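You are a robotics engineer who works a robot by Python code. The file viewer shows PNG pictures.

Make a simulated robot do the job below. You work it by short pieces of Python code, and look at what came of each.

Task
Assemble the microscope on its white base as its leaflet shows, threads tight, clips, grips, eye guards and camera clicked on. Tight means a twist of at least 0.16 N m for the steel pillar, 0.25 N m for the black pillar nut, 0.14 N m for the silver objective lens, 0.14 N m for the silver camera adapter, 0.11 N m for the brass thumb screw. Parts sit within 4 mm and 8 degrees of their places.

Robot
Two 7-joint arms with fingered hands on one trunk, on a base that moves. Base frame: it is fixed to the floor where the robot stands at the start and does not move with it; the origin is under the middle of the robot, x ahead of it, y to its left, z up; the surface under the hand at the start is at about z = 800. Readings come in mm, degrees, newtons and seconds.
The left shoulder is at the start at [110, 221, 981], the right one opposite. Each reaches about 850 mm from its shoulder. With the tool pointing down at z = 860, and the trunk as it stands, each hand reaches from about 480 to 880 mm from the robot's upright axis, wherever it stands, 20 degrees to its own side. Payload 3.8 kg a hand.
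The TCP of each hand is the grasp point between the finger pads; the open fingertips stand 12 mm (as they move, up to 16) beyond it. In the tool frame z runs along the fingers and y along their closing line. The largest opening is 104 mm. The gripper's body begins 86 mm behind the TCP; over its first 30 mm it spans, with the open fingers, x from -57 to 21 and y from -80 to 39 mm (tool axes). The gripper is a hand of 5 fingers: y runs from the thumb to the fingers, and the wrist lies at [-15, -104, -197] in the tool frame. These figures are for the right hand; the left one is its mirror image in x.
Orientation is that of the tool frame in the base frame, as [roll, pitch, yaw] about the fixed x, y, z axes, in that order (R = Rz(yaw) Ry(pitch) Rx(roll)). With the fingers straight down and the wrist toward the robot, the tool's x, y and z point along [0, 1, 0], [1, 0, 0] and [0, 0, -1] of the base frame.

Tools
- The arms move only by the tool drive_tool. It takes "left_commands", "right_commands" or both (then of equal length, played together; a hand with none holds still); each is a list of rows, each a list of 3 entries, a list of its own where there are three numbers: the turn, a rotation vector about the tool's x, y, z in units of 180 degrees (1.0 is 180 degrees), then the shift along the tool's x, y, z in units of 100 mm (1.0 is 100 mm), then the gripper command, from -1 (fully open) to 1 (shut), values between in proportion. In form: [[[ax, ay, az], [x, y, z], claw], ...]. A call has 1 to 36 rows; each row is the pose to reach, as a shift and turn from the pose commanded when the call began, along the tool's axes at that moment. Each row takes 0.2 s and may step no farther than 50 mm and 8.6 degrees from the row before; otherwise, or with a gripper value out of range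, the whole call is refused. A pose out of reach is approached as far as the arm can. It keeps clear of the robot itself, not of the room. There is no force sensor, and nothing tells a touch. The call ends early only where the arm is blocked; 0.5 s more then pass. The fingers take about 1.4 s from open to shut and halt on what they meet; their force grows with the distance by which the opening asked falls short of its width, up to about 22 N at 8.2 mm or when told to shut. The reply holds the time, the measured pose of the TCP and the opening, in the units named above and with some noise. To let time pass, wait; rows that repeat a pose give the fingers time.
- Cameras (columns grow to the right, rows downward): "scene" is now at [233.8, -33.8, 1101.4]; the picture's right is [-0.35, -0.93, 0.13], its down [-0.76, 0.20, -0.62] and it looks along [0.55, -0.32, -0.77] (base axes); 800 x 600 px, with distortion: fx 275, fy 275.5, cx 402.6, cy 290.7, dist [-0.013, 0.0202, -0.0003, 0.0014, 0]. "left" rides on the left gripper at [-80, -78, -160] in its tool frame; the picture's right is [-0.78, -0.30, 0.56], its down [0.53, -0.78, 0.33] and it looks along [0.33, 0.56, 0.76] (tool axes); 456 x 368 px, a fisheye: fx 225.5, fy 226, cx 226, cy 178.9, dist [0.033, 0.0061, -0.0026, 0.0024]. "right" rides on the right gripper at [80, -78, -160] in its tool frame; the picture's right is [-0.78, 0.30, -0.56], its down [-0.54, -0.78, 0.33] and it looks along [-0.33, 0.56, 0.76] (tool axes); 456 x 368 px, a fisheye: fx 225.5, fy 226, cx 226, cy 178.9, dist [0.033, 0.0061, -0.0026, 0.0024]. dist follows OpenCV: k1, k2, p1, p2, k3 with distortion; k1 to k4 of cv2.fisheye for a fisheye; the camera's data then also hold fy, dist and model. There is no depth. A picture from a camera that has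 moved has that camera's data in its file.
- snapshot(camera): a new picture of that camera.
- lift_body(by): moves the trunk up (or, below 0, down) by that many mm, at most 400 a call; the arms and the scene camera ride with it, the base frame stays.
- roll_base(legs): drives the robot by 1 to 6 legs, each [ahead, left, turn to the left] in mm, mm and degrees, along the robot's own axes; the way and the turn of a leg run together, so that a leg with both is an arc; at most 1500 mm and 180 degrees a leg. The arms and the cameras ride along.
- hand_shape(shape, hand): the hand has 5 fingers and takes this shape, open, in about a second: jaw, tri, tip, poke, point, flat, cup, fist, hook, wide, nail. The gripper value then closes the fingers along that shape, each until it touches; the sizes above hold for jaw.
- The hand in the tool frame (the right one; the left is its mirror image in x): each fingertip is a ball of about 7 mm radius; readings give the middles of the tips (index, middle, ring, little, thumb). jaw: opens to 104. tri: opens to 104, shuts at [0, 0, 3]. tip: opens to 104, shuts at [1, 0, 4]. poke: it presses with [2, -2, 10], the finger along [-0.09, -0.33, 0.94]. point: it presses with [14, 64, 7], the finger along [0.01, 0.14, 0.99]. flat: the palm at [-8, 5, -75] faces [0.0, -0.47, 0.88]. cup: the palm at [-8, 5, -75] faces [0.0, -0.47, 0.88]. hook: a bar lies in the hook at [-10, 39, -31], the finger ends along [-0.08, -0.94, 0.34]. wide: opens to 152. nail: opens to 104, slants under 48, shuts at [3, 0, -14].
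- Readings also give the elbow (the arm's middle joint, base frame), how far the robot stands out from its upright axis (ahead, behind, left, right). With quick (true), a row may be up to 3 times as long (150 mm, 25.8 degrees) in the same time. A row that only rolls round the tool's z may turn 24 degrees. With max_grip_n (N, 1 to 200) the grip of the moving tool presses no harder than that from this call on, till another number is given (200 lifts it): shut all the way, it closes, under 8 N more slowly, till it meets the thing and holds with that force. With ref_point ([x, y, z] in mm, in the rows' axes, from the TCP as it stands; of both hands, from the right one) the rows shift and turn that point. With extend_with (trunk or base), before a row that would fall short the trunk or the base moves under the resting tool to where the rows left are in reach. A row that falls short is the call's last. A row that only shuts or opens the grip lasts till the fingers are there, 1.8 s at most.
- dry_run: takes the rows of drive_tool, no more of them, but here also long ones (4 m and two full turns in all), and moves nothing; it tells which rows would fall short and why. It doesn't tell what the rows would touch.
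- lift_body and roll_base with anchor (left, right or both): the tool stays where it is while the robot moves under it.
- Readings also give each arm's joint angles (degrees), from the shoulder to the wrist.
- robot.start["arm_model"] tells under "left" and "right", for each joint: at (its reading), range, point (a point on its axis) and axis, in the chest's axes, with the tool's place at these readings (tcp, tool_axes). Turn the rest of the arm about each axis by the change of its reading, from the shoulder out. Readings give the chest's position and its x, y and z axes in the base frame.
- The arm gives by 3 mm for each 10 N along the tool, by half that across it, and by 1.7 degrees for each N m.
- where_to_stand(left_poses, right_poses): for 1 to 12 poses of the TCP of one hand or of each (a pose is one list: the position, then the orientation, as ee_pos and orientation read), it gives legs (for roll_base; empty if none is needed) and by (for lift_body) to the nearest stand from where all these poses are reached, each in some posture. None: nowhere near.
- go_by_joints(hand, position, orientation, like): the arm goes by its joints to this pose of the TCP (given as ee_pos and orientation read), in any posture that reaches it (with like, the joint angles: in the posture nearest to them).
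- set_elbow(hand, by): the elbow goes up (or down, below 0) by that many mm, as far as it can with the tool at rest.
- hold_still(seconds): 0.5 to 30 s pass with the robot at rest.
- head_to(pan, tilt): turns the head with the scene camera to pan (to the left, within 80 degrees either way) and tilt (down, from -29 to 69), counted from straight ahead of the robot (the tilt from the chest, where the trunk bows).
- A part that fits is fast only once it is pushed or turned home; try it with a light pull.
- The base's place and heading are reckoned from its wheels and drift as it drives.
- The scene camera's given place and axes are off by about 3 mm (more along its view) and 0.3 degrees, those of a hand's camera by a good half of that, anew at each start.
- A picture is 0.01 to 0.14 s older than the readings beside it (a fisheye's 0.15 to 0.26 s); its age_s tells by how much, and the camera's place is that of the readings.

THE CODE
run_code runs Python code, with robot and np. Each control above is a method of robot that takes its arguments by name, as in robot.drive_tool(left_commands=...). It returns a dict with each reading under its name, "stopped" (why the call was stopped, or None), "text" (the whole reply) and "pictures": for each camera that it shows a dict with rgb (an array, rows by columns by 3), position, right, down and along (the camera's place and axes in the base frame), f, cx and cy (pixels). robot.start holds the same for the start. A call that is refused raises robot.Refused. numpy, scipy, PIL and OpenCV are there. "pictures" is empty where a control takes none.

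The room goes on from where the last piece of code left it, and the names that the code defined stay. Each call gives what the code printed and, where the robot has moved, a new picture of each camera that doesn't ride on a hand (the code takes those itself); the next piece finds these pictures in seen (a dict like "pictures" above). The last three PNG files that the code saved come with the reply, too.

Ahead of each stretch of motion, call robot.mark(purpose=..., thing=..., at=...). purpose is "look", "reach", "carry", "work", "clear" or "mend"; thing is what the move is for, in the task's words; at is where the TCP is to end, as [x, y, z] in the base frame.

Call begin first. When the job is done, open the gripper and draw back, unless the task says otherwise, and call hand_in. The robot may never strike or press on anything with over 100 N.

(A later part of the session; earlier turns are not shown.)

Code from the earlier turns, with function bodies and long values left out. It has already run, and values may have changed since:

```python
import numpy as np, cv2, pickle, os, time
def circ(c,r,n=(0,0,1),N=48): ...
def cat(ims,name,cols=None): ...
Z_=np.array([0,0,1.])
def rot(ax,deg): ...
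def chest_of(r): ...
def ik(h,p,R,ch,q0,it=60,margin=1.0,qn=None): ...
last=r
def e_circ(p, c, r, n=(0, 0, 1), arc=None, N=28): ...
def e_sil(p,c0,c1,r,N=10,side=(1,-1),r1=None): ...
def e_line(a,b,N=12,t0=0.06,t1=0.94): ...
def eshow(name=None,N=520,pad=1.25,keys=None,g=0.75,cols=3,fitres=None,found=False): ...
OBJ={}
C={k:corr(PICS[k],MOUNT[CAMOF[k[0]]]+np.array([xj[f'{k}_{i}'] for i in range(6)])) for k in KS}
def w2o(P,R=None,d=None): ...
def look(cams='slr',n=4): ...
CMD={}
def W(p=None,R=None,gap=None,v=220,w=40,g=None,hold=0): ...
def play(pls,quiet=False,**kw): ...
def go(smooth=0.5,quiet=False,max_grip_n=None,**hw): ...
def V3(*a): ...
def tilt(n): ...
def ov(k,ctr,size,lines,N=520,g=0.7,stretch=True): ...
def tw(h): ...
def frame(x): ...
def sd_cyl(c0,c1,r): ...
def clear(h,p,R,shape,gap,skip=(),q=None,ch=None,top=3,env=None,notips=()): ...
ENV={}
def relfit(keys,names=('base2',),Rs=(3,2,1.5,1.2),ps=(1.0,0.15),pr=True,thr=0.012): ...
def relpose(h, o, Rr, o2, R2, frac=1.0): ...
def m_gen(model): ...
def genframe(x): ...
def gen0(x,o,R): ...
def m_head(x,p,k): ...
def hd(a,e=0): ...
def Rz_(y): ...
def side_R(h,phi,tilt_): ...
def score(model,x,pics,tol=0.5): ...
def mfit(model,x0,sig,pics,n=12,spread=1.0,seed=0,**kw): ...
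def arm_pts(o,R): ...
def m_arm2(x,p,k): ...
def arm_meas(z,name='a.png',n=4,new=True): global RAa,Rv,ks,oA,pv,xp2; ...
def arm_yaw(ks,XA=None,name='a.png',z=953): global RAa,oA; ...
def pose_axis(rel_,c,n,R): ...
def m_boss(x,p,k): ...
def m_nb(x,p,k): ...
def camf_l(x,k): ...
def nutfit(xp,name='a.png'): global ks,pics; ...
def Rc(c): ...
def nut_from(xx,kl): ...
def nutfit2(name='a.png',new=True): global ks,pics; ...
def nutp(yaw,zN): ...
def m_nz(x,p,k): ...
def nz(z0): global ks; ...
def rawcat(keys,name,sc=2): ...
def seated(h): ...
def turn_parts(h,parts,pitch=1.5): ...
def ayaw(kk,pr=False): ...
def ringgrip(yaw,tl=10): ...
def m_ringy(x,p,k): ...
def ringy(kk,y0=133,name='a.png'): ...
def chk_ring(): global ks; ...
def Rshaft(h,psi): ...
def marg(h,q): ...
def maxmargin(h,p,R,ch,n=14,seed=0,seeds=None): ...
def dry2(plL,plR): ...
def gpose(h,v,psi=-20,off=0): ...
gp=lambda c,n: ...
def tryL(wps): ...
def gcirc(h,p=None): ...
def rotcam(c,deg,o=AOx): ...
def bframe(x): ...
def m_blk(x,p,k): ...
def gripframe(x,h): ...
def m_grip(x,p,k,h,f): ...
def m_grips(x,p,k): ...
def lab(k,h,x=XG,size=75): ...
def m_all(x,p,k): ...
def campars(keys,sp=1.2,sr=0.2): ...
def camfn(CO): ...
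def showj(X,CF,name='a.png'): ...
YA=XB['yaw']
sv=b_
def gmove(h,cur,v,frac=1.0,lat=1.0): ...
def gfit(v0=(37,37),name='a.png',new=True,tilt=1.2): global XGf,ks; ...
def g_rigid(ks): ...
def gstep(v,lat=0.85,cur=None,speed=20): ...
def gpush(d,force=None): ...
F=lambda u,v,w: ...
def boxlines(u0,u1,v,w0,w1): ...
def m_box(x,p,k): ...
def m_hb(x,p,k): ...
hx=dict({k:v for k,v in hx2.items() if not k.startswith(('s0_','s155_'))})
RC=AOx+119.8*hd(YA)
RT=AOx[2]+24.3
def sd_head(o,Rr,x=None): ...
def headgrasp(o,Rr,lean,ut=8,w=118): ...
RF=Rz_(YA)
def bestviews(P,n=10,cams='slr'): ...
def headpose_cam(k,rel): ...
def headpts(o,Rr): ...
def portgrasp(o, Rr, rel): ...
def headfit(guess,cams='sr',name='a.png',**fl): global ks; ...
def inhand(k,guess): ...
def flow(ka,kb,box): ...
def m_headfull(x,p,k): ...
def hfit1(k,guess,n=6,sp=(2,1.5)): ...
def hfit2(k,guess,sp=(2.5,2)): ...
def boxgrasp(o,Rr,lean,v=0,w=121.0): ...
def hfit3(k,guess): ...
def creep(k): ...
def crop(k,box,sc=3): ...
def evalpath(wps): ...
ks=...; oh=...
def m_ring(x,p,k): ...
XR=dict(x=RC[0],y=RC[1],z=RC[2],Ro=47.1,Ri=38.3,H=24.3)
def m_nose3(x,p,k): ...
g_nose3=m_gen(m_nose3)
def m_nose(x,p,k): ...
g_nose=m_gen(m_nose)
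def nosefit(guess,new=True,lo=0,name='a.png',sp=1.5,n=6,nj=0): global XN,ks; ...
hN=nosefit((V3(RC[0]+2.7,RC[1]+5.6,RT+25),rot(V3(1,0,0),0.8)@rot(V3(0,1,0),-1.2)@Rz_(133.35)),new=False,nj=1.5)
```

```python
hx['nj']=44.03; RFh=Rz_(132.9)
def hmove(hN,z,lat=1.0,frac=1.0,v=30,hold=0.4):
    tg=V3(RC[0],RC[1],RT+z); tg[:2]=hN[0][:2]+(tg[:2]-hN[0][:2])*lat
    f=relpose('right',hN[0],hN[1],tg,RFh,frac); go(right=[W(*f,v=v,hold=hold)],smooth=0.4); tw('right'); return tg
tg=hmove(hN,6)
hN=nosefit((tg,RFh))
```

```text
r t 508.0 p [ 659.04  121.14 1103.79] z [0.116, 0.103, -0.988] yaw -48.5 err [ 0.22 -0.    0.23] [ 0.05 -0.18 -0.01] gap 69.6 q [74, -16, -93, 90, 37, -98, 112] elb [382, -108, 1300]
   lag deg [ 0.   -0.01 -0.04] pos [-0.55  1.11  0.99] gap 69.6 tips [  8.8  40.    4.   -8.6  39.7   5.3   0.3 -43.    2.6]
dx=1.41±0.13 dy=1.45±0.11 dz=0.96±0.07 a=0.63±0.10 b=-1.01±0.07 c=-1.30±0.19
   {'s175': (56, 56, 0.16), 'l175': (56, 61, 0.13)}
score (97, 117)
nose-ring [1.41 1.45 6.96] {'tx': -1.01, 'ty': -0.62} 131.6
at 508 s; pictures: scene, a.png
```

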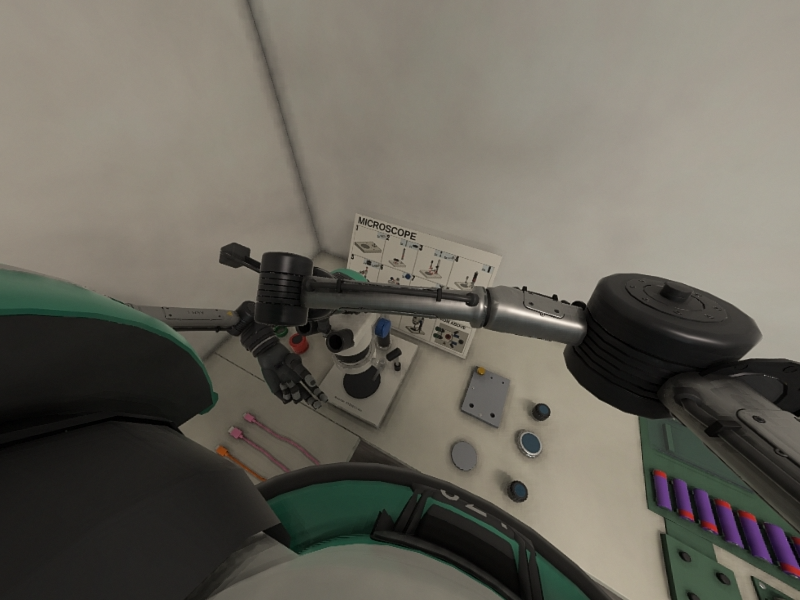

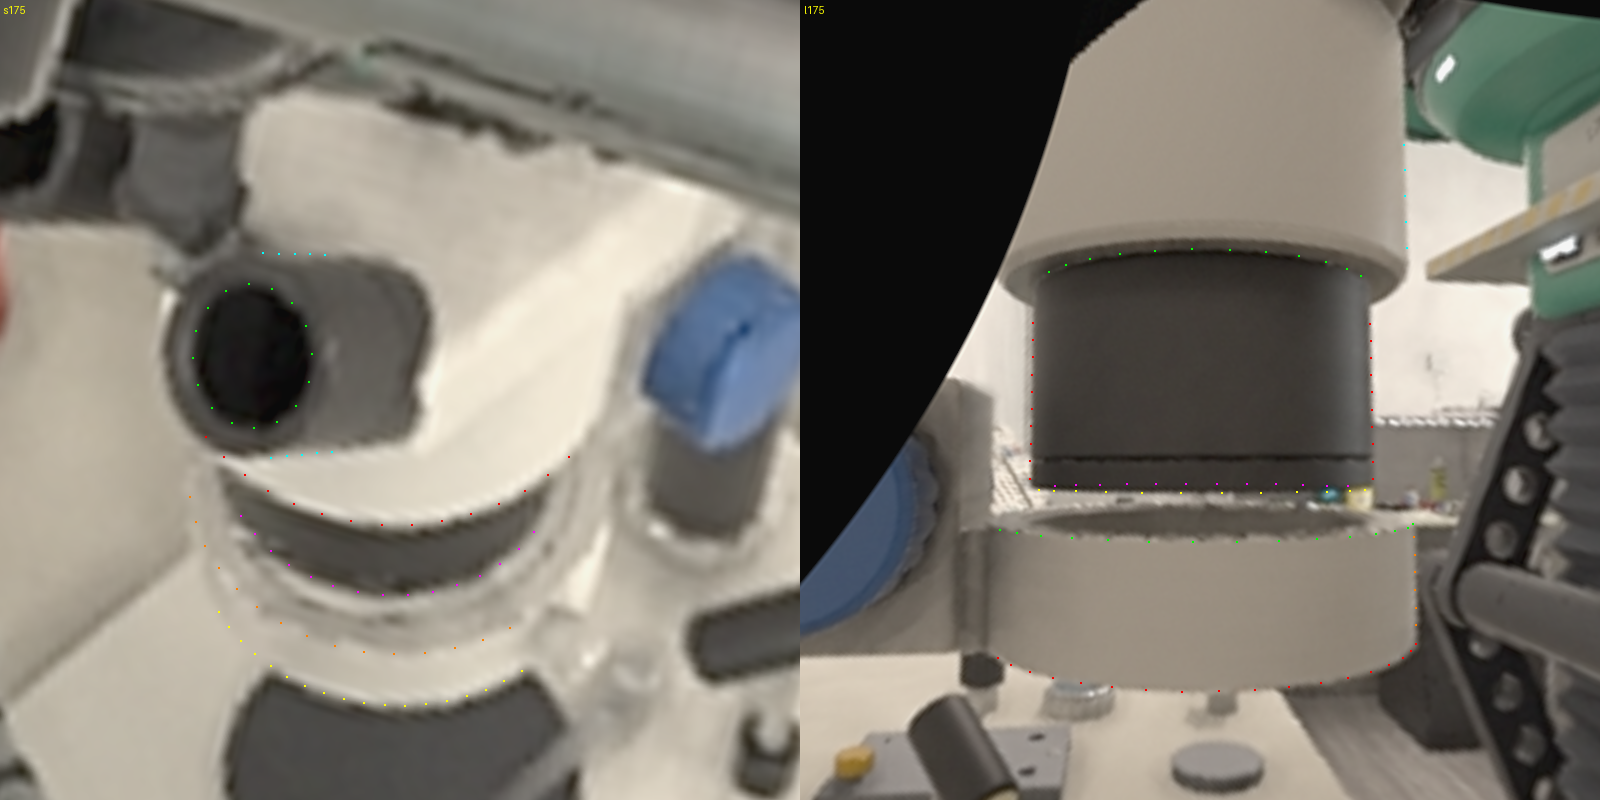

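```python
def m_nose(x,p,k):
    o_,R_=frame(x); n=R_[:,2]; F=lambda u,v,w:o_+R_@V3(u,v,w); lo=x.get('lo',0)
    if k[0]=='l':
        E=[e_sil(p,F(0,0,lo+2),F(0,0,x.get('hi',36)),x['nr'],N=10),e_circ(p,F(0,0,x['nj']),x['nr'],n,arc=(-55,60),N=24),e_sil(p,F(0,0,52),F(0,0,85),x['br'],N=8,side=(1,))]
        if lo==0: E+=[e_circ(p,o_,x['nr'],n,arc=(-60,60),N=24)]
        return E
    d=R_@V3(.7071,0,.7071); c=F(x['tu'],x['tv'],x['tz'])
    E=[e_circ(p,F(0,0,x['nh']),x['br'],n,arc=(-45,50),N=30),e_circ(p,c,x['ti'],d,N=16),e_sil(p,c-d*3,c-d*22,x['tr'],N=5)]
    if lo==0: E+=[e_circ(p,o_,x['nr']-0.3,n,arc=(-60,55),N=30)]
    return E
g_nose=m_gen(m_nose)
hN=nosefit((tg+V3(0.5,0.7,0.7),Rz_(132.8)),new=False)
```

```text
dx=0.87±0.14 dy=0.70±0.12 dz=0.30±0.08 a=0.52±0.11 b=-0.96±0.08 c=-1.01±0.19
   {'s175': (56, 56, 0.16), 'l175': (51, 52, 0.13)}
score (97, 108)
nose-ring [1.37 1.4  7.  ] {'tx': -0.97, 'ty': -0.51} 131.78
at 508 s; pictures: a.png
```

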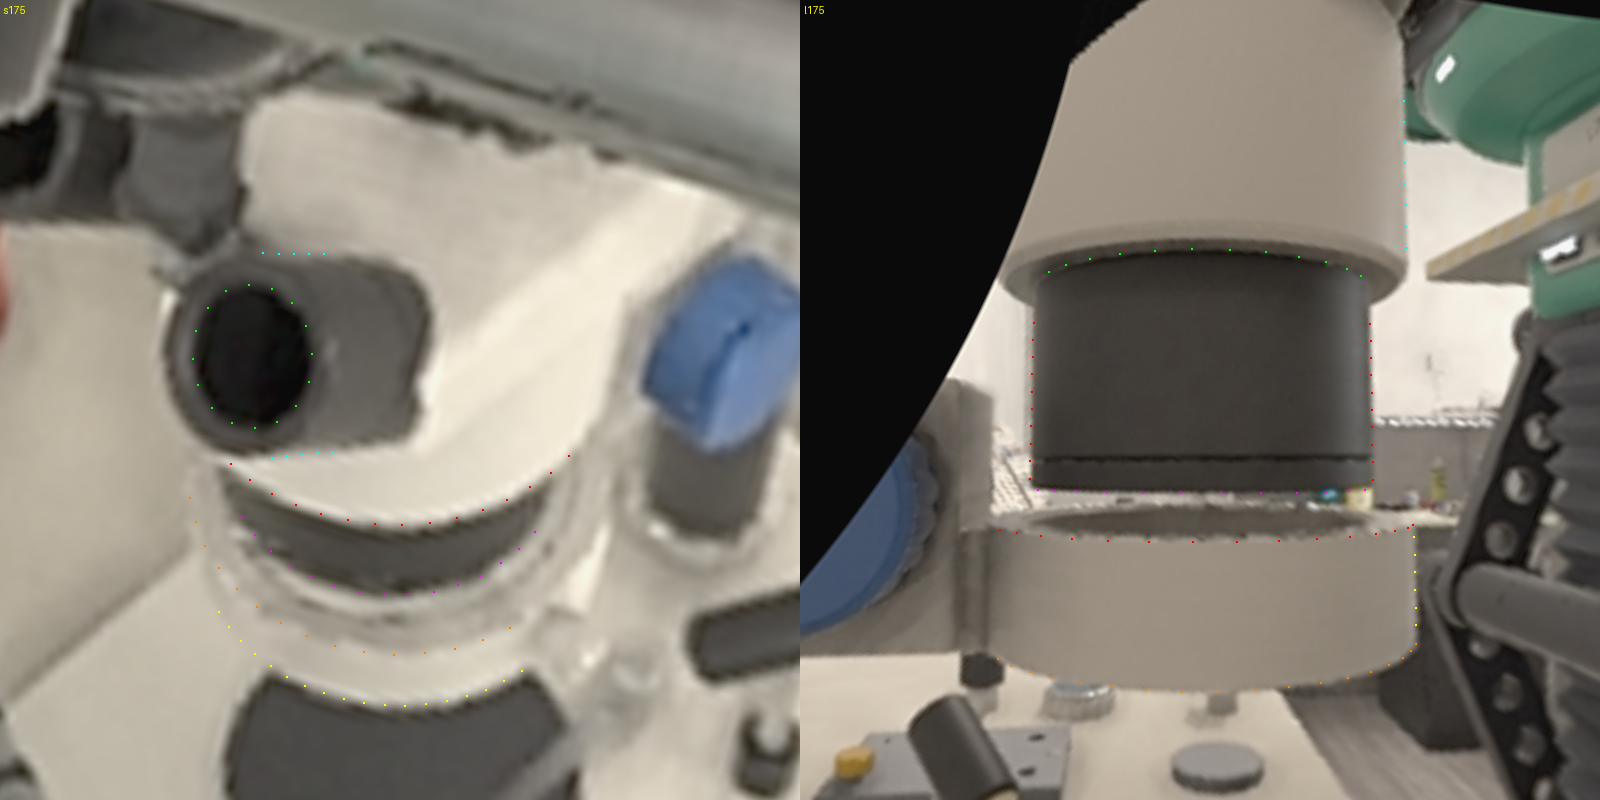

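```python
def setyaw(hN,y): 
    R=hN[1]; y0=np.degrees(np.arctan2(R[1,0],R[0,0])); return hN[0],rot(R[:,2],y-y0)@R
tg=hmove(setyaw(hN,132.7),2,lat=0.9,frac=0.85,v=15)
hN=nosefit((tg,RFh))
```

```text
r t 509.3 p [ 659.05  120.24 1099.19] z [0.1, 0.094, -0.991] yaw -48.1 err [-0.26 -0.56  0.65] [-0.03 -0.13  0.25] gap 69.6 q [74, -17, -94, 89, 37, -97, 111] elb [381, -107, 1299]
   lag deg [0.26 0.29 0.22] pos [-0.38  0.2   0.93] gap 69.6 tips [  8.8  40.    4.   -8.6  39.7   5.3   0.3 -43.    2.6]
dx=0.60±0.15 dy=1.08±0.12 dz=0.25±0.07 a=0.48±0.10 b=-0.46±0.08 c=-0.90±0.19
   {'s176': (55, 56, 0.16), 'l176': (49, 52, 0.1)}
score (99, 108)
nose-ring [0.74 1.22 2.25] {'tx': -0.47, 'ty': -0.48} 132.0
at 509 s; pictures: scene, a.png
```

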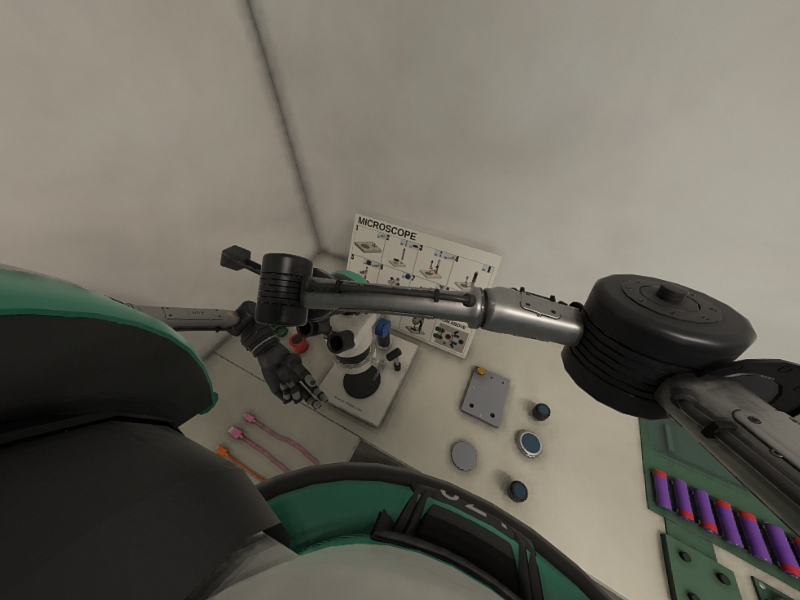

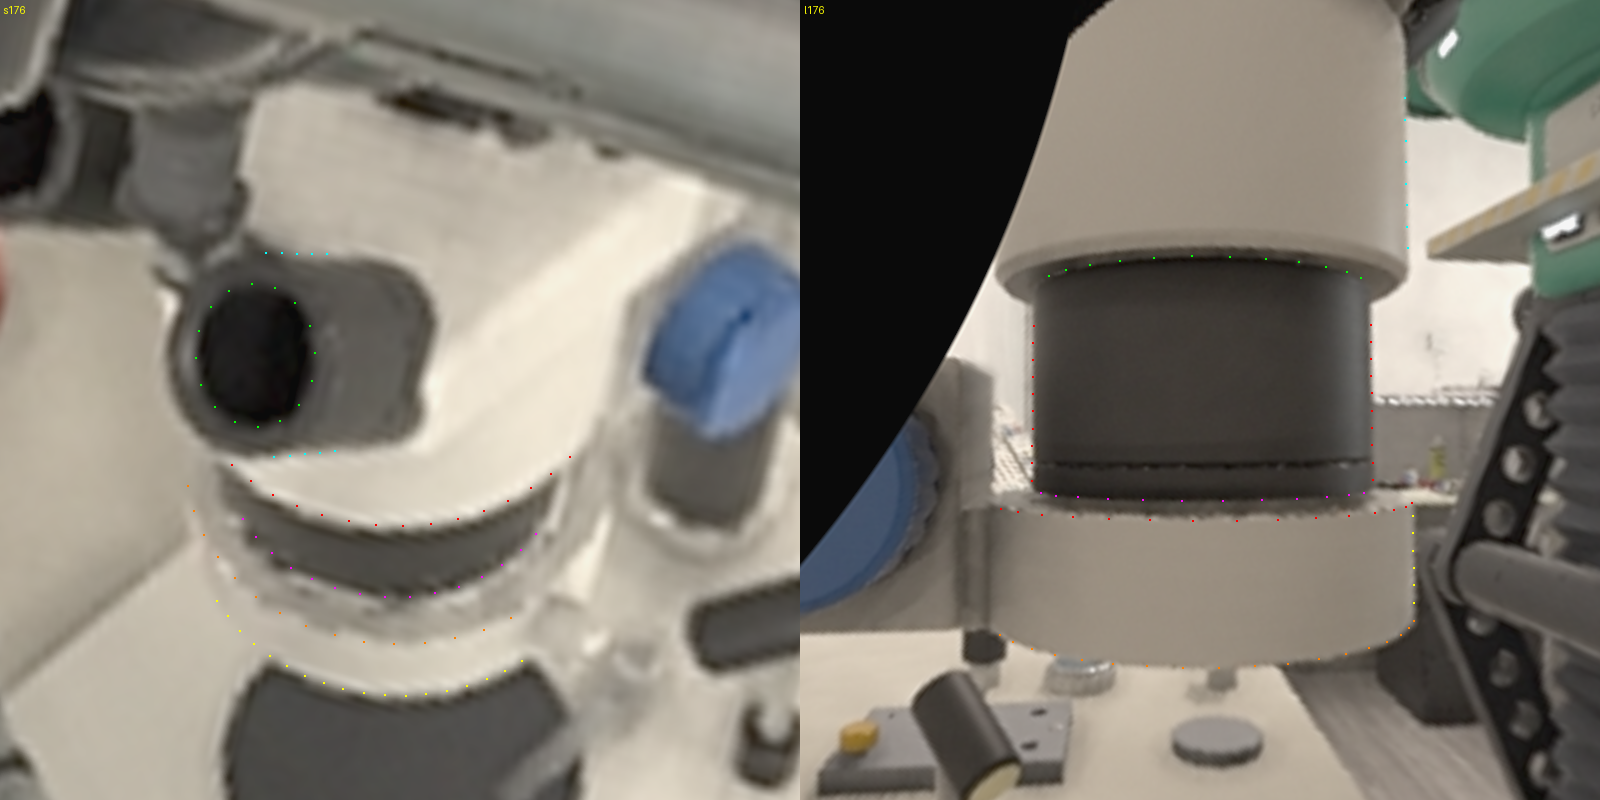

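```python
h_=setyaw(hN,132.8)
f=relpose('right',h_[0],h_[1],V3(RC[0],RC[1],RT+1.6),RFh,0.5)
play({'right':[f+(1.0,)]*2+[(f[0]-V3(0,0,z_),f[1],1.0) for z_ in (1,2.5,4,4.6,4.6,4.6)]}); tw('right')
hN=nosefit((V3(RC[0],RC[1],RT-3),RFh),lo=5)
```

```text
r t 511.0 p [ 656.95  120.33 1094.79] z [0.091, 0.091, -0.992] yaw -48.1 err [-2.11  0.25  1.51] [0.03 0.15 0.13] gap 69.6 q [73, -17, -94, 89, 37, -97, 111] elb [385, -107, 1296]
   lag deg [0.11 0.22 0.17] pos [-1.21  0.26  1.41] gap 69.6 tips [  8.8  40.    4.   -8.6  39.7   5.3   0.3 -43.    2.6]
dx=0.44±0.20 dy=0.26±0.17 dz=0.72±0.12 a=0.53±0.13 b=-0.51±0.09 c=-1.24±0.20
   {'s177': (40, 41, 0.13), 'l177': (39, 40, 0.14)}
score (75, 81)
nose-ring [ 0.44  0.26 -2.28] {'tx': -0.52, 'ty': -0.53} 131.66
at 511 s; pictures: scene, a.png
```

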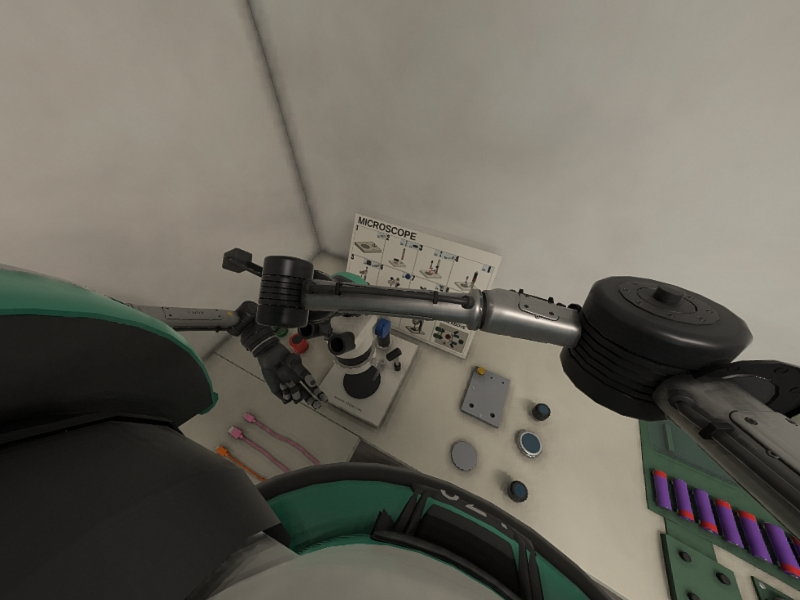

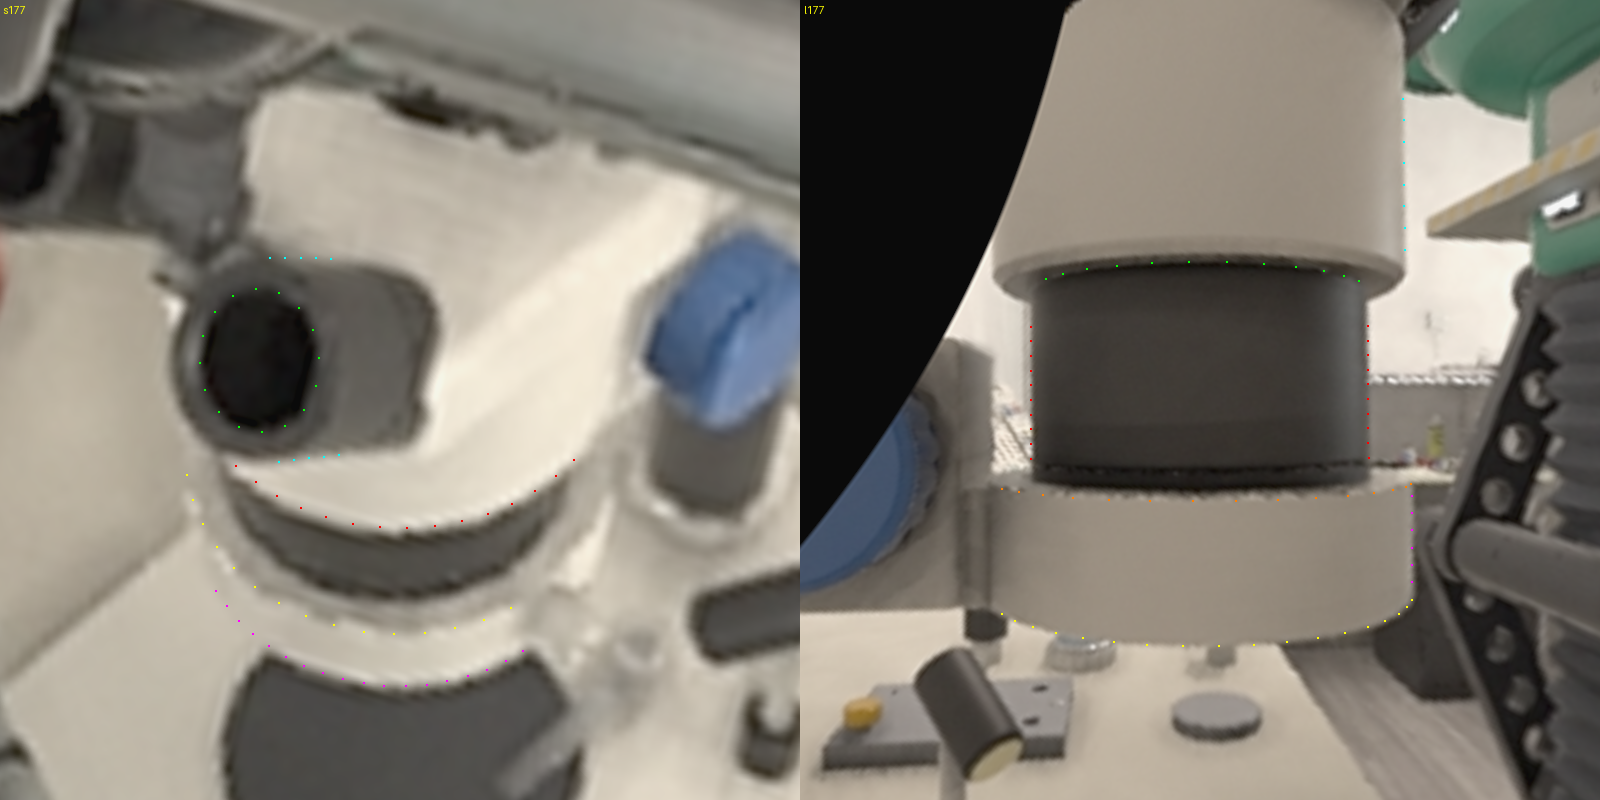

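```python
p,R=CMD['right']
go(right=[W(p+V3(0.6,0.6,-18),v=18,hold=0.3)],smooth=0.4); tw('right')
def m_nose(x,p,k):
    o_,R_=frame(x); n=R_[:,2]; F=lambda u,v,w:o_+R_@V3(u,v,w); lo=x.get('lo',0)
    if k[0]=='l':
        E=[e_sil(p,F(0,0,52),F(0,0,90),x['br'],N=10,side=(1,))]
        if lo<30: E+=[e_sil(p,F(0,0,lo+2),F(0,0,x.get('hi',39)),x['nr'],N=8),e_circ(p,F(0,0,x['nj']),x['nr'],n,arc=(-55,60),N=24)]
        if lo>=30: E+=[e_circ(p,o_,x['nr'],n,arc=(-60,60),N=24),e_sil(p,F(0,0,2),F(0,0,9),x['nr'],N=4)]
        return E
    d=R_@V3(.7071,0,.7071); c=F(x['tu'],x['tv'],x['tz'])
    E=[e_circ(p,c,x['ti'],d,N=16),e_sil(p,c-d*3,c-d*22,x['tr'],N=5)]
    if lo<30: E+=[e_circ(p,F(0,0,x['nh']),x['br'],n,arc=(-45,50),N=30)]
    return E
g_nose=m_gen(m_nose)
hN=nosefit((V3(RC[0],RC[1],RT-20.3),RFh),lo=23)
```

```text
r t 512.9 p [ 658.44  121.04 1074.79] z [0.091, 0.091, -0.992] yaw -48.1 err [-1.21  0.36 -0.49] [0.03 0.15 0.13] gap 69.6 q [69, -17, -94, 87, 33, -97, 109] elb [378, -103, 1275]
   lag deg [0.11 0.09 0.08] pos [-0.8   0.88  0.5 ] gap 69.6 tips [  8.8  40.    4.   -8.6  39.7   5.3   0.3 -43.    2.6]
dx=0.38±0.23 dy=0.06±0.20 dz=0.36±0.12 a=0.27±0.15 b=-0.37±0.10 c=-1.36±0.20
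   {'s178': (41, 41, 0.19), 'l178': (38, 38, 0.14)}
score (71, 79)
nose-ring [  0.38   0.06 -19.94] {'tx': -0.37, 'ty': -0.27} 131.54
at 513 s; pictures: scene, a.png
```

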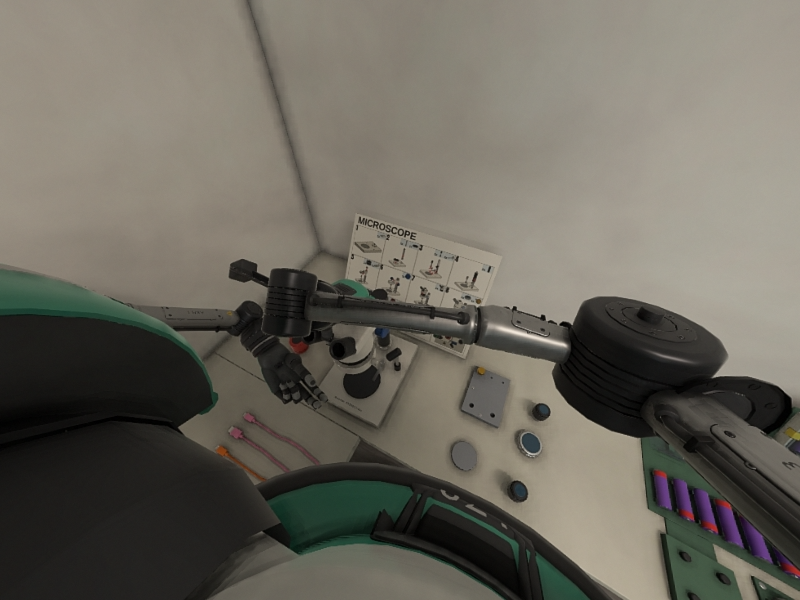

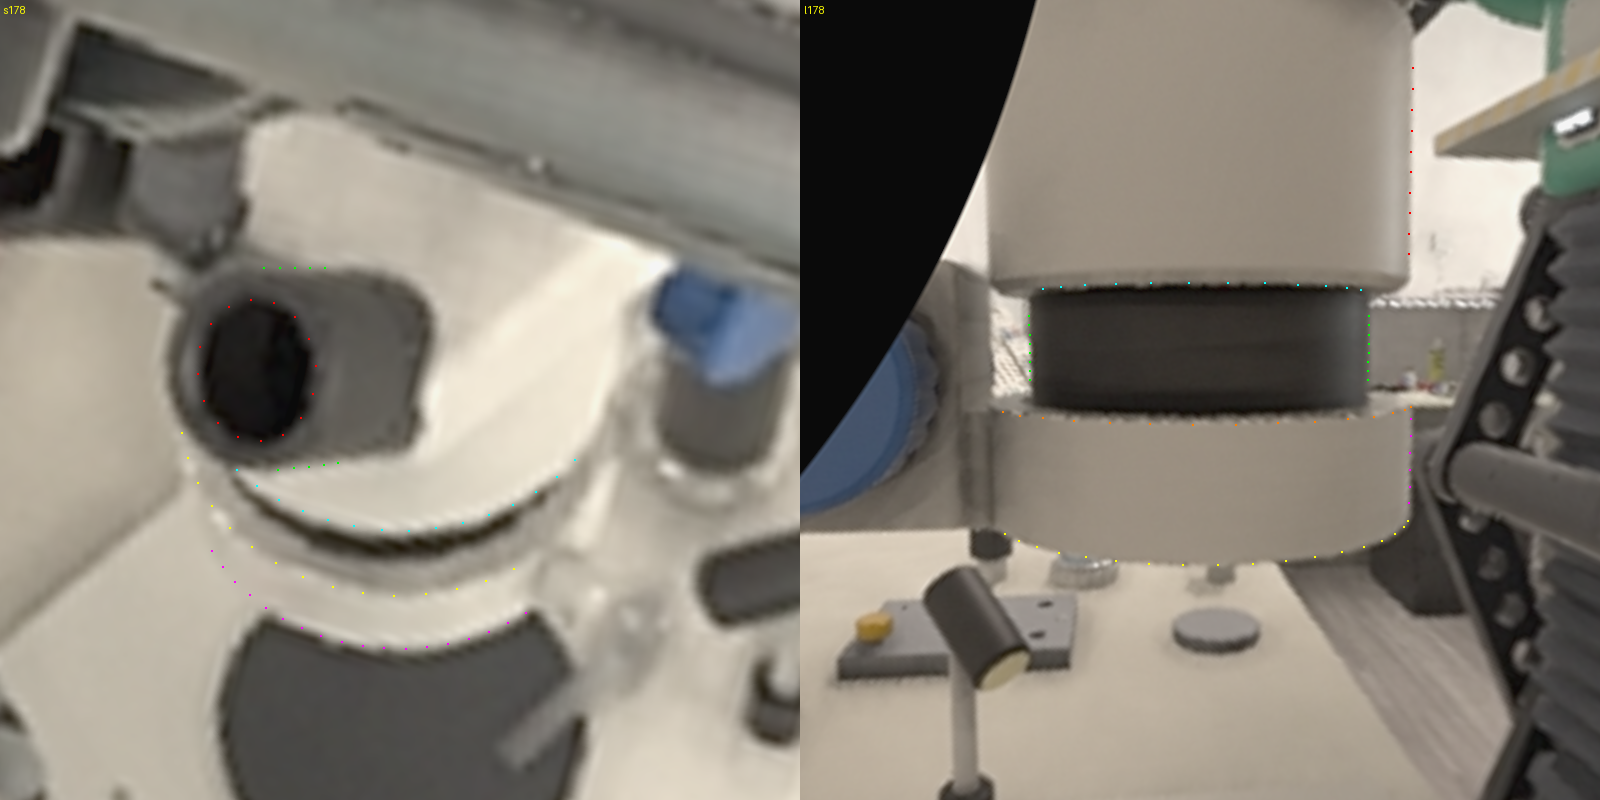

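```python
def headyaw(k,z,name='b.png'):
    cf=lambda x,kk: dict(C[kk],position=C[kk]['position']+V3(x['cx'],x['cy'],x['cz']))
    x=mfit(m_head,dict(hx,x=RC[0],y=RC[1],z=z,yaw=132.5,tx=0,ty=0,cx=0,cy=0,cz=0),dict(yaw=1.5,cx=2,cy=2,cz=2),{k:C[k]},n=6,spread=0.7,Rs=(4,2,1.2),camf=cf); eshow(name,N=700); return x
relfit(ks[2:],names=('base2','cam','lampL'),ps=(1.0,0.15))
x=headyaw(ks[2],hN[0][2])
```

```text
r178 [ 0.23 -0.44 -0.74  0.01  0.12  0.05] n 141 / 207 med 0.16
yaw=131.82±0.08 cx=0.34±0.08 cy=0.46±0.11 cz=-0.09±0.18
   {'r178': (109, 118, 0.33)}
score (51, 118)
at 513 s; pictures: b.png
```

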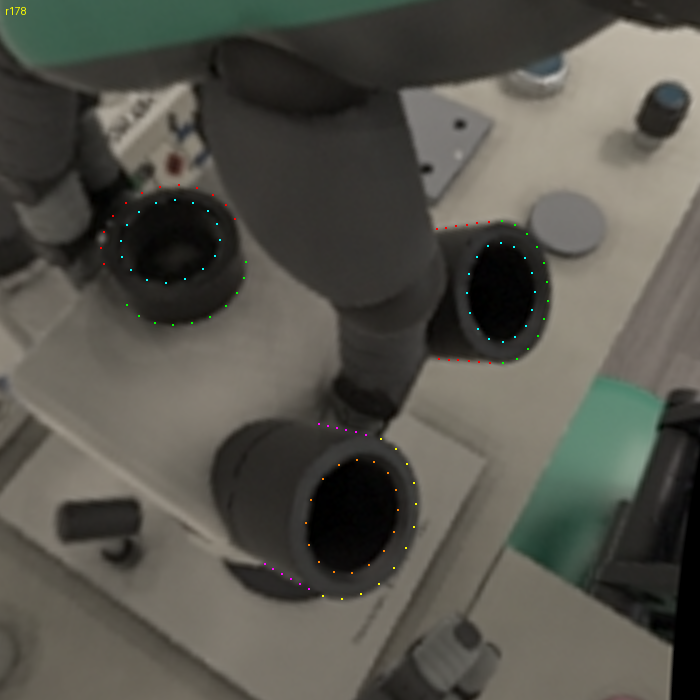

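```python
p,R=CMD['right']; Q=Rz_(1.3); c=V3(RC[0],RC[1],p[2]); p2=c+Q@(p-c)+V3(0.3,0.2,0)
go(right=[W(p2+V3(0,0,-20),Q@R,v=22),W(p2+V3(0,0,-26.5),v=9,hold=0.3)],smooth=0.4); tw('right')
hN=nosefit((V3(RC[0],RC[1],RT-44),RFh),lo=44)
relfit(ks[2:],names=('base2','cam','lampL'),ps=(1.0,0.15)); x=headyaw(ks[2],hN[0][2])
```

```text
r t 515.4 p [ 657.64  121.34 1052.99] z [0.093, 0.089, -0.992] yaw -46.9 err [-2.23  0.44  4.21] [-0.19 -0.06  0.09] gap 70.1 q [62, -16, -93, 86, 25, -96, 105] elb [368, -98, 1244]
   lag deg [ 0.11  0.02 -0.  ] pos [-1.95  0.66  4.43] gap 70.1 tips [  8.8  40.    4.   -9.3  39.5   4.1   0.3 -43.    2.6]
dx=-0.36±0.31 dy=-0.91±0.28 dz=0.68±0.12 a=-0.43±0.18 b=0.01±0.15 c=0.08±0.21
   {'s179': (26, 26, 0.19), 'l179': (30, 30, 0.09)}
score (47, 56)
nose-ring [ -0.36  -0.91 -43.32] {'tx': 0.01, 'ty': 0.43} 132.98
r179 [-0.18 -0.47  0.37  0.01  0.09  0.14] n 133 / 207 med 0.18
yaw=133.03±0.07 cx=0.73±0.07 cy=-0.13±0.09 cz=0.30±0.16
   {'r179': (108, 118, 0.22)}
score (46, 118)
at 515 s; pictures: scene, a.png, b.png
```

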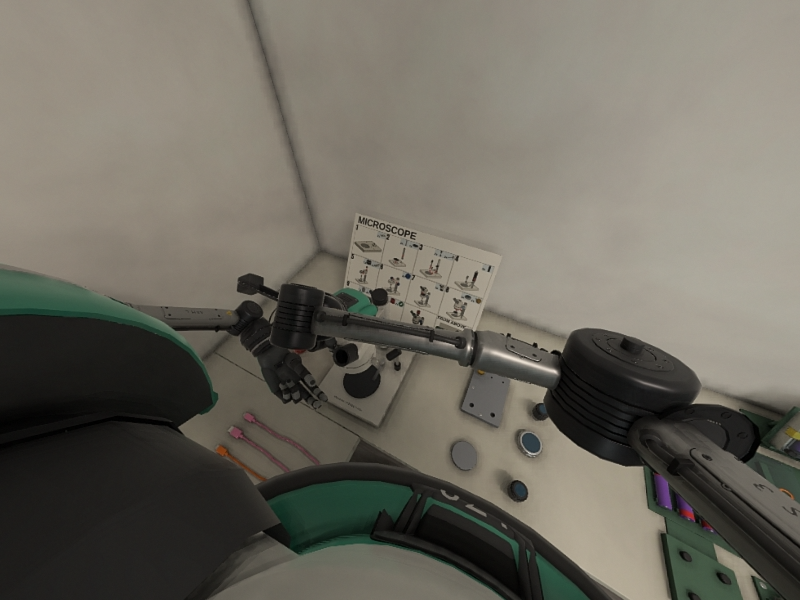

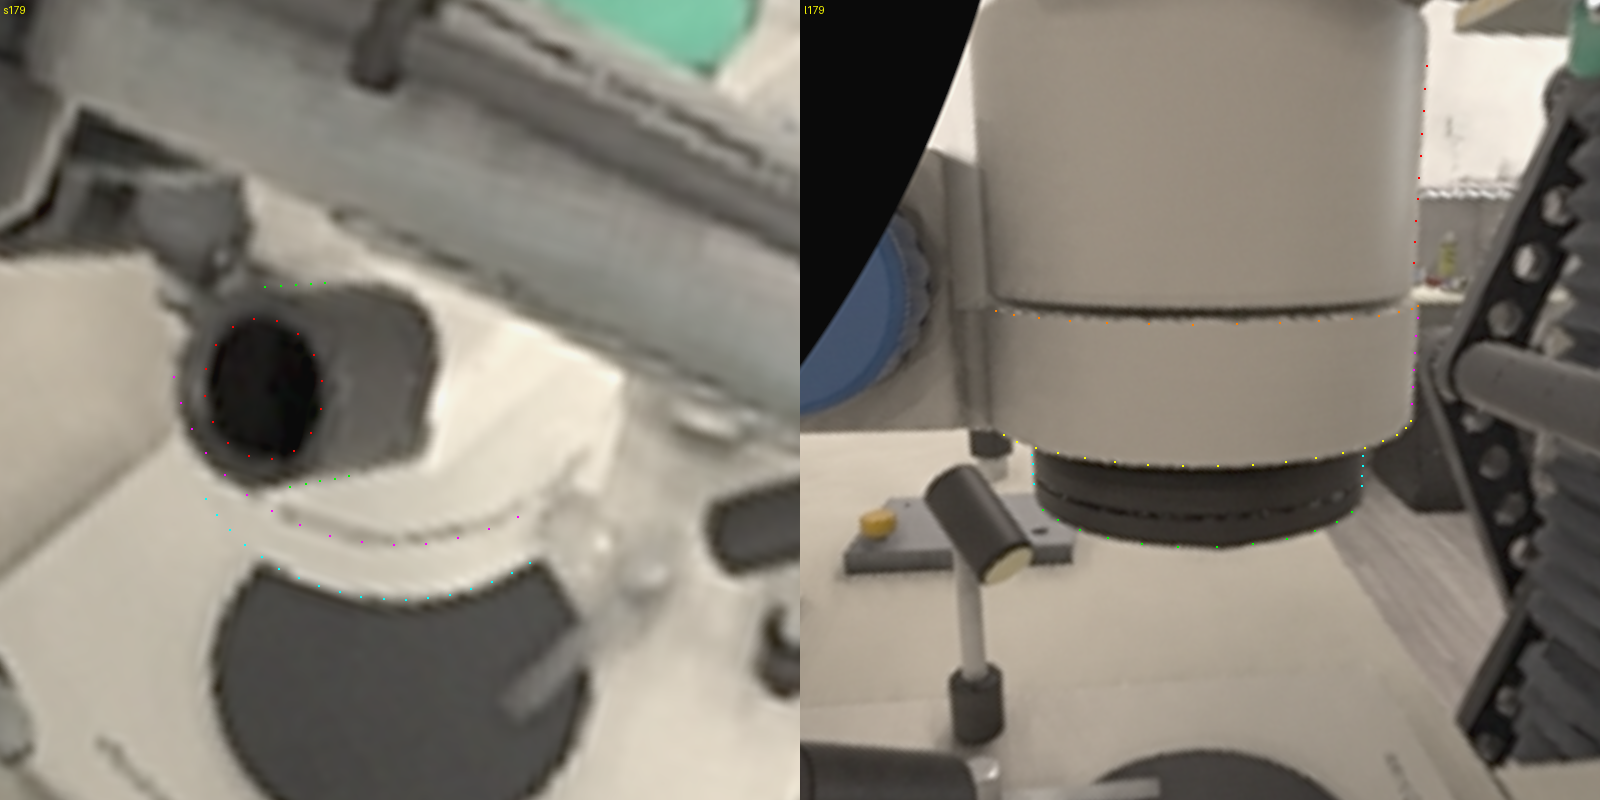

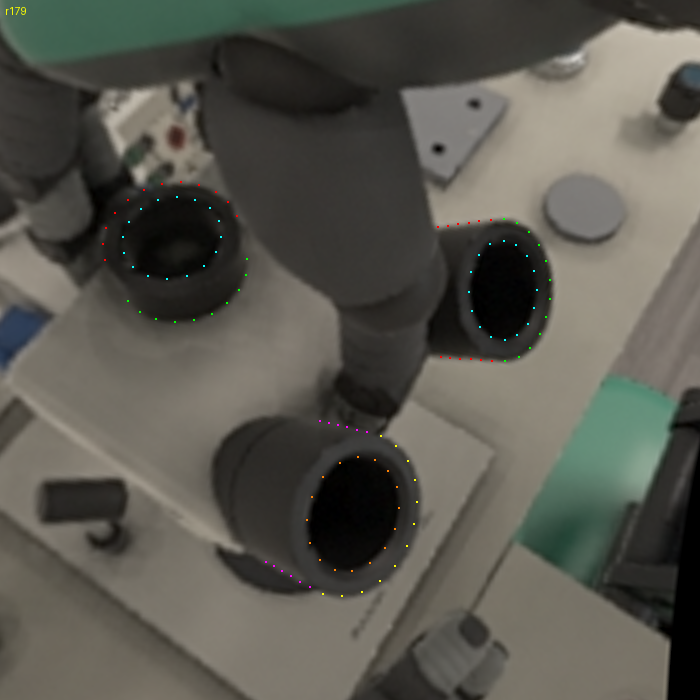

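```python
hx.update(x=RC[0]-0.1,y=RC[1]-0.2,z=RT-43.6,yaw=133.0,tx=0,ty=0); oH,RH=frame(hx); ENV['head']=sd_head(oH,RH)
print(OBJ['screw'][1],OBJ['holder'][1])
BS=RC+V3(0,0,12.15)-sv*55     # mouth of the thumb screw boss (first guess)
kk=bestviews(BS,10)
cat([ov(k,BS,50,[circ(BS,2.5,sv,12),circ(BS,7,sv,24)],N=400) for k in kk if int(k[1:])>=120]+[ov(k,BS,50,[circ(BS,2.5,sv,12),circ(BS,7,sv,24)],N=400) for k in ('r160','r134','s156','s144','s150')],'a.png',4)
```

```text
{'x': np.float64(567.2374874535062), 'y': np.float64(-183.4019919952694), 'z': np.float64(818.833236237864), 'h': np.float64(8.82090994548617), 'r': np.float64(9.39381672227759), 'ns': 0} {'x': np.float64(512.9512064479932), 'y': np.float64(-168.39106989403825), 'z': np.float64(811.4104183727558), 'yaw': np.float64(132.73259580215264), 'L': np.float64(129.05329212037537), 'W': np.float64(92.19286121801942), 'h': np.float64(12.425776310523126)}
[(0.29, 'r88'), (0.4, 'r24'), (0.42, 'r100'), (0.48, 'r95'), (0.65, 'l66'), (0.69, 'r38'), (0.7, 'l81'), (0.79, 'l110'), (0.81, 'l65'), (0.84, 'r66')]
at 515 s; pictures: a.png
```

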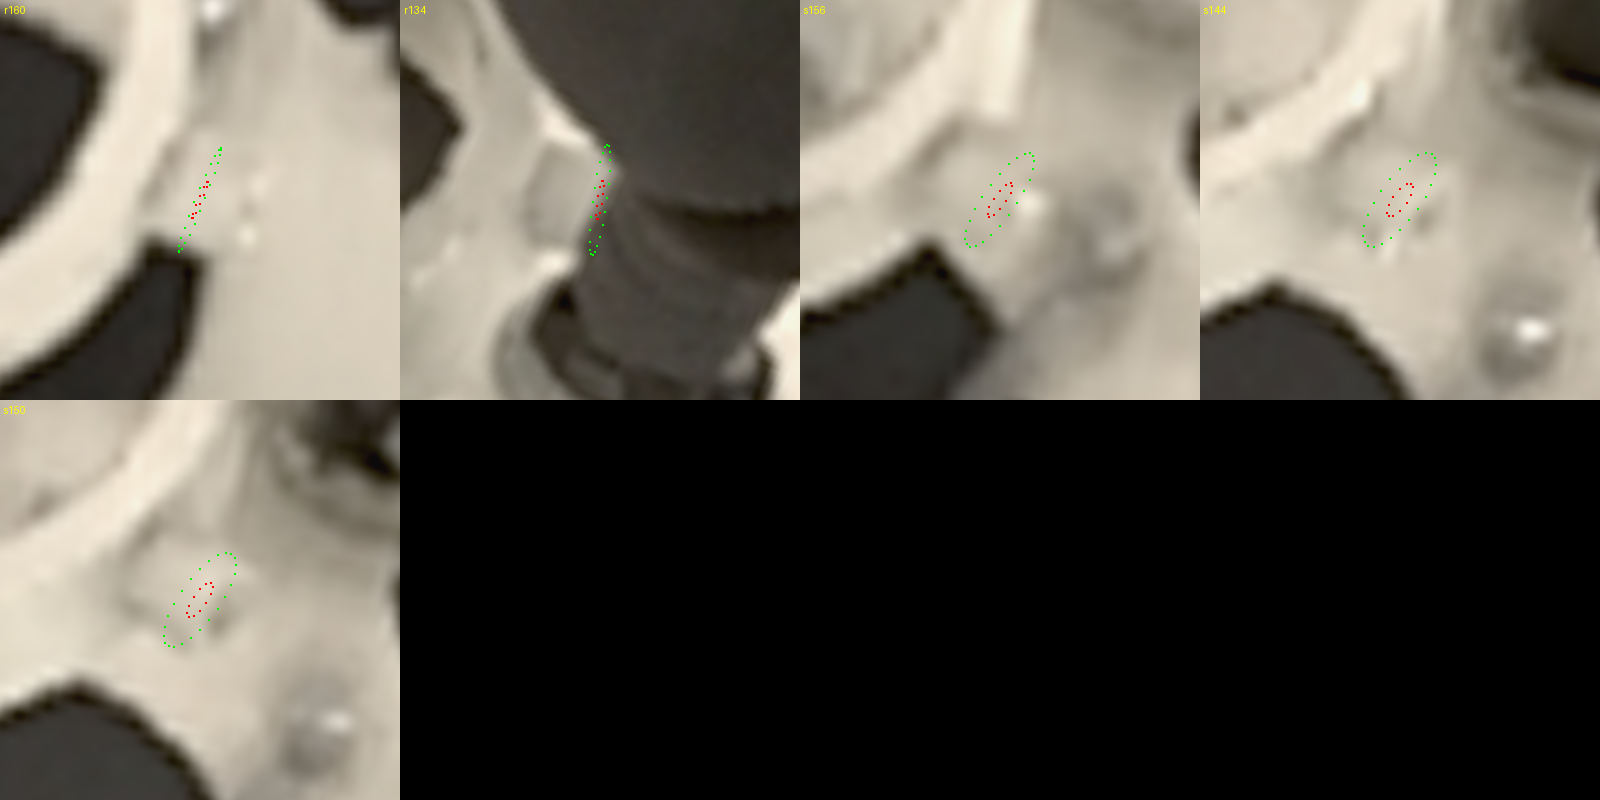

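```python
BS=RC+V3(0,0,12.15)-sv*59.5
ENV['tboss']=sd_cyl(BS,BS+sv*14,7.5)
def chz(z): ch=chest_of(last); return (V3(ch[0][0]+10,ch[0][1]-9,z),ch[1])
def prange(h,f,a0,q,ch,step=5,lim=300,margin=3,shape_='tri',gap=20,skip=(),minc=4):
    out=[]
    for s in (-step,step):
        qq=q.copy(); a=a0; why='lim'
        while abs(a-a0)<lim:
            p,R=f(a+s); q2,e=ik(h,*w2o(p,R),ch,qq,it=40,margin=margin)
            if e>0.5: why='ik'; break
            c=clear(h,p,R,shape_,gap,q=q2,ch=ch,skip=skip,top=1)[0]
            if c[0]<minc: why=c; break
            qq=q2; a+=s
        out.append((a,qq.round().astype(int).tolist(),why))
    return out
fS=lambda psi:(BS-sv*14,Rshaft('right',psi))
for z in (1255,1180):
    for m,q in maxmargin('right',*fS(60),chz(z),n=6):
        print(z,m,q,prange('right',fS,60,np.array(q,float),chz(z),gap=30,skip=('tboss',)))
NB=V3(RC[0],RC[1],oH[2])
fLn=lambda al:(NB-V3(0,0,12),side_R('left',al-180,-4))
print(side_R('left',0,-4))
for z in (1375,1255,1180):
    for m,q in maxmargin('left',*fLn(130),chz(z),n=6):
        print(z,m,q,prange('left',fLn,130,np.array(q,float),chz(z),shape_='tip',gap=62,minc=0))
```

```text
1255 25 [6, 25, -64, 119, -14, -31, 146] [(-65, [4, -16, -18, 94, 64, -106, 169], 'ik'), (360, [10, 16, -49, 118, -134, 65, -31], 'lim')]
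1255 25 [-23, 2, -39, 119, 19, -33, 82] [(-65, [3, -20, -15, 94, 59, -109, 167], 'ik'), (360, [39, 30, -76, 118, -127, 44, -9], 'lim')]
1255 16 [60, 26, -113, 119, 148, 50, 29] [(-105, [47, 20, -85, 79, 161, -64, 169], 'ik'), (360, [93, 20, -126, 118, 9, -14, -105], 'lim')]
1180 15 [3, 19, -57, 129, -2, -43, 130] [(-45, [7, -15, -24, 110, 57, -106, 169], 'ik'), (195, [1, -2, -31, 90, -54, 70, 58], (-0.6, 'ep1', 'arm'))]
1180 2 [68, 28, -109, 129, 162, 55, 23] [(60, [68, 28, -109, 129, 162, 55, 23], 'ik'), (360, [109, 19, -126, 125, 16, -12, -99], 'lim')]
1180 1 [-38, -22, -36, 129, -163, 51, -122] [(60, [-38, -22, -36, 129, -163, 51, -122], 'ik'), (140, [12, 24, -66, 106, -148, -29, -146], (-0.6, 'ep1', 'arm'))]
[[ 0.07  0.    1.  ]
 [-0.    1.    0.  ]
 [-1.   -0.    0.07]]
1375 39 [-27, 22, -35, 87, 77, 76, 42] [(35, [15, 50, -69, 52, 10, 80, 121], (-2.8, 'lampL', 'ring')), (195, [3, -20, -4, 48, 78, 112, 39], 'ik')]
1375 35 [-28, 21, -32, 87, -106, -74, -137] [(35, [22, 51, -82, 52, -161, -81, -62], (-2.8, 'lampL', 'ring')), (195, [3, -20, -4, 48, -102, -112, -141], 'ik')]
1255 26 [-24, 44, -47, 117, 94, 89, 24] [(35, [4, 73, -55, 87, 13, 66, 124], (-2.8, 'lampL', 'ring')), (195, [-11, -18, -16, 85, 70, 112, 12], 'ik')]
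1255 20 [-46, 15, -18, 117, -111, -58, -151] [(35, [17, 75, -71, 87, -161, -67, -59], (-2.8, 'lampL', 'ring')), (195, [-11, -20, -14, 85, -112, -110, -167], 'ik')]
1180 11 [-30, 49, -42, 133, 96, 89, 15] [(35, [-31, 81, -14, 102, 14, 61, 130], (-2.8, 'lampL', 'ring')), (195, [-13, -16, -21, 100, 66, 112, -2], 'ik')]
1180 10 [-56, -3, -10, 133, -122, -39, -153] [(35, [-18, 85, -31, 102, -161, -62, -54], (-2.8, 'lampL', 'ring')), (160, [-43, -20, -19, 121, -124, -66, -168], 'ik')]
1180 7 [1, 61, -74, 133, -72, -108, -162] [(35, [13, 87, -63, 102, -158, -63, -57], (-2.8, 'lampL', 'ring')), (140, [-5, 51, -65, 130, -75, -112, -169], 'ik')]
at 515 s; pictures: none, as the robot has not moved
```

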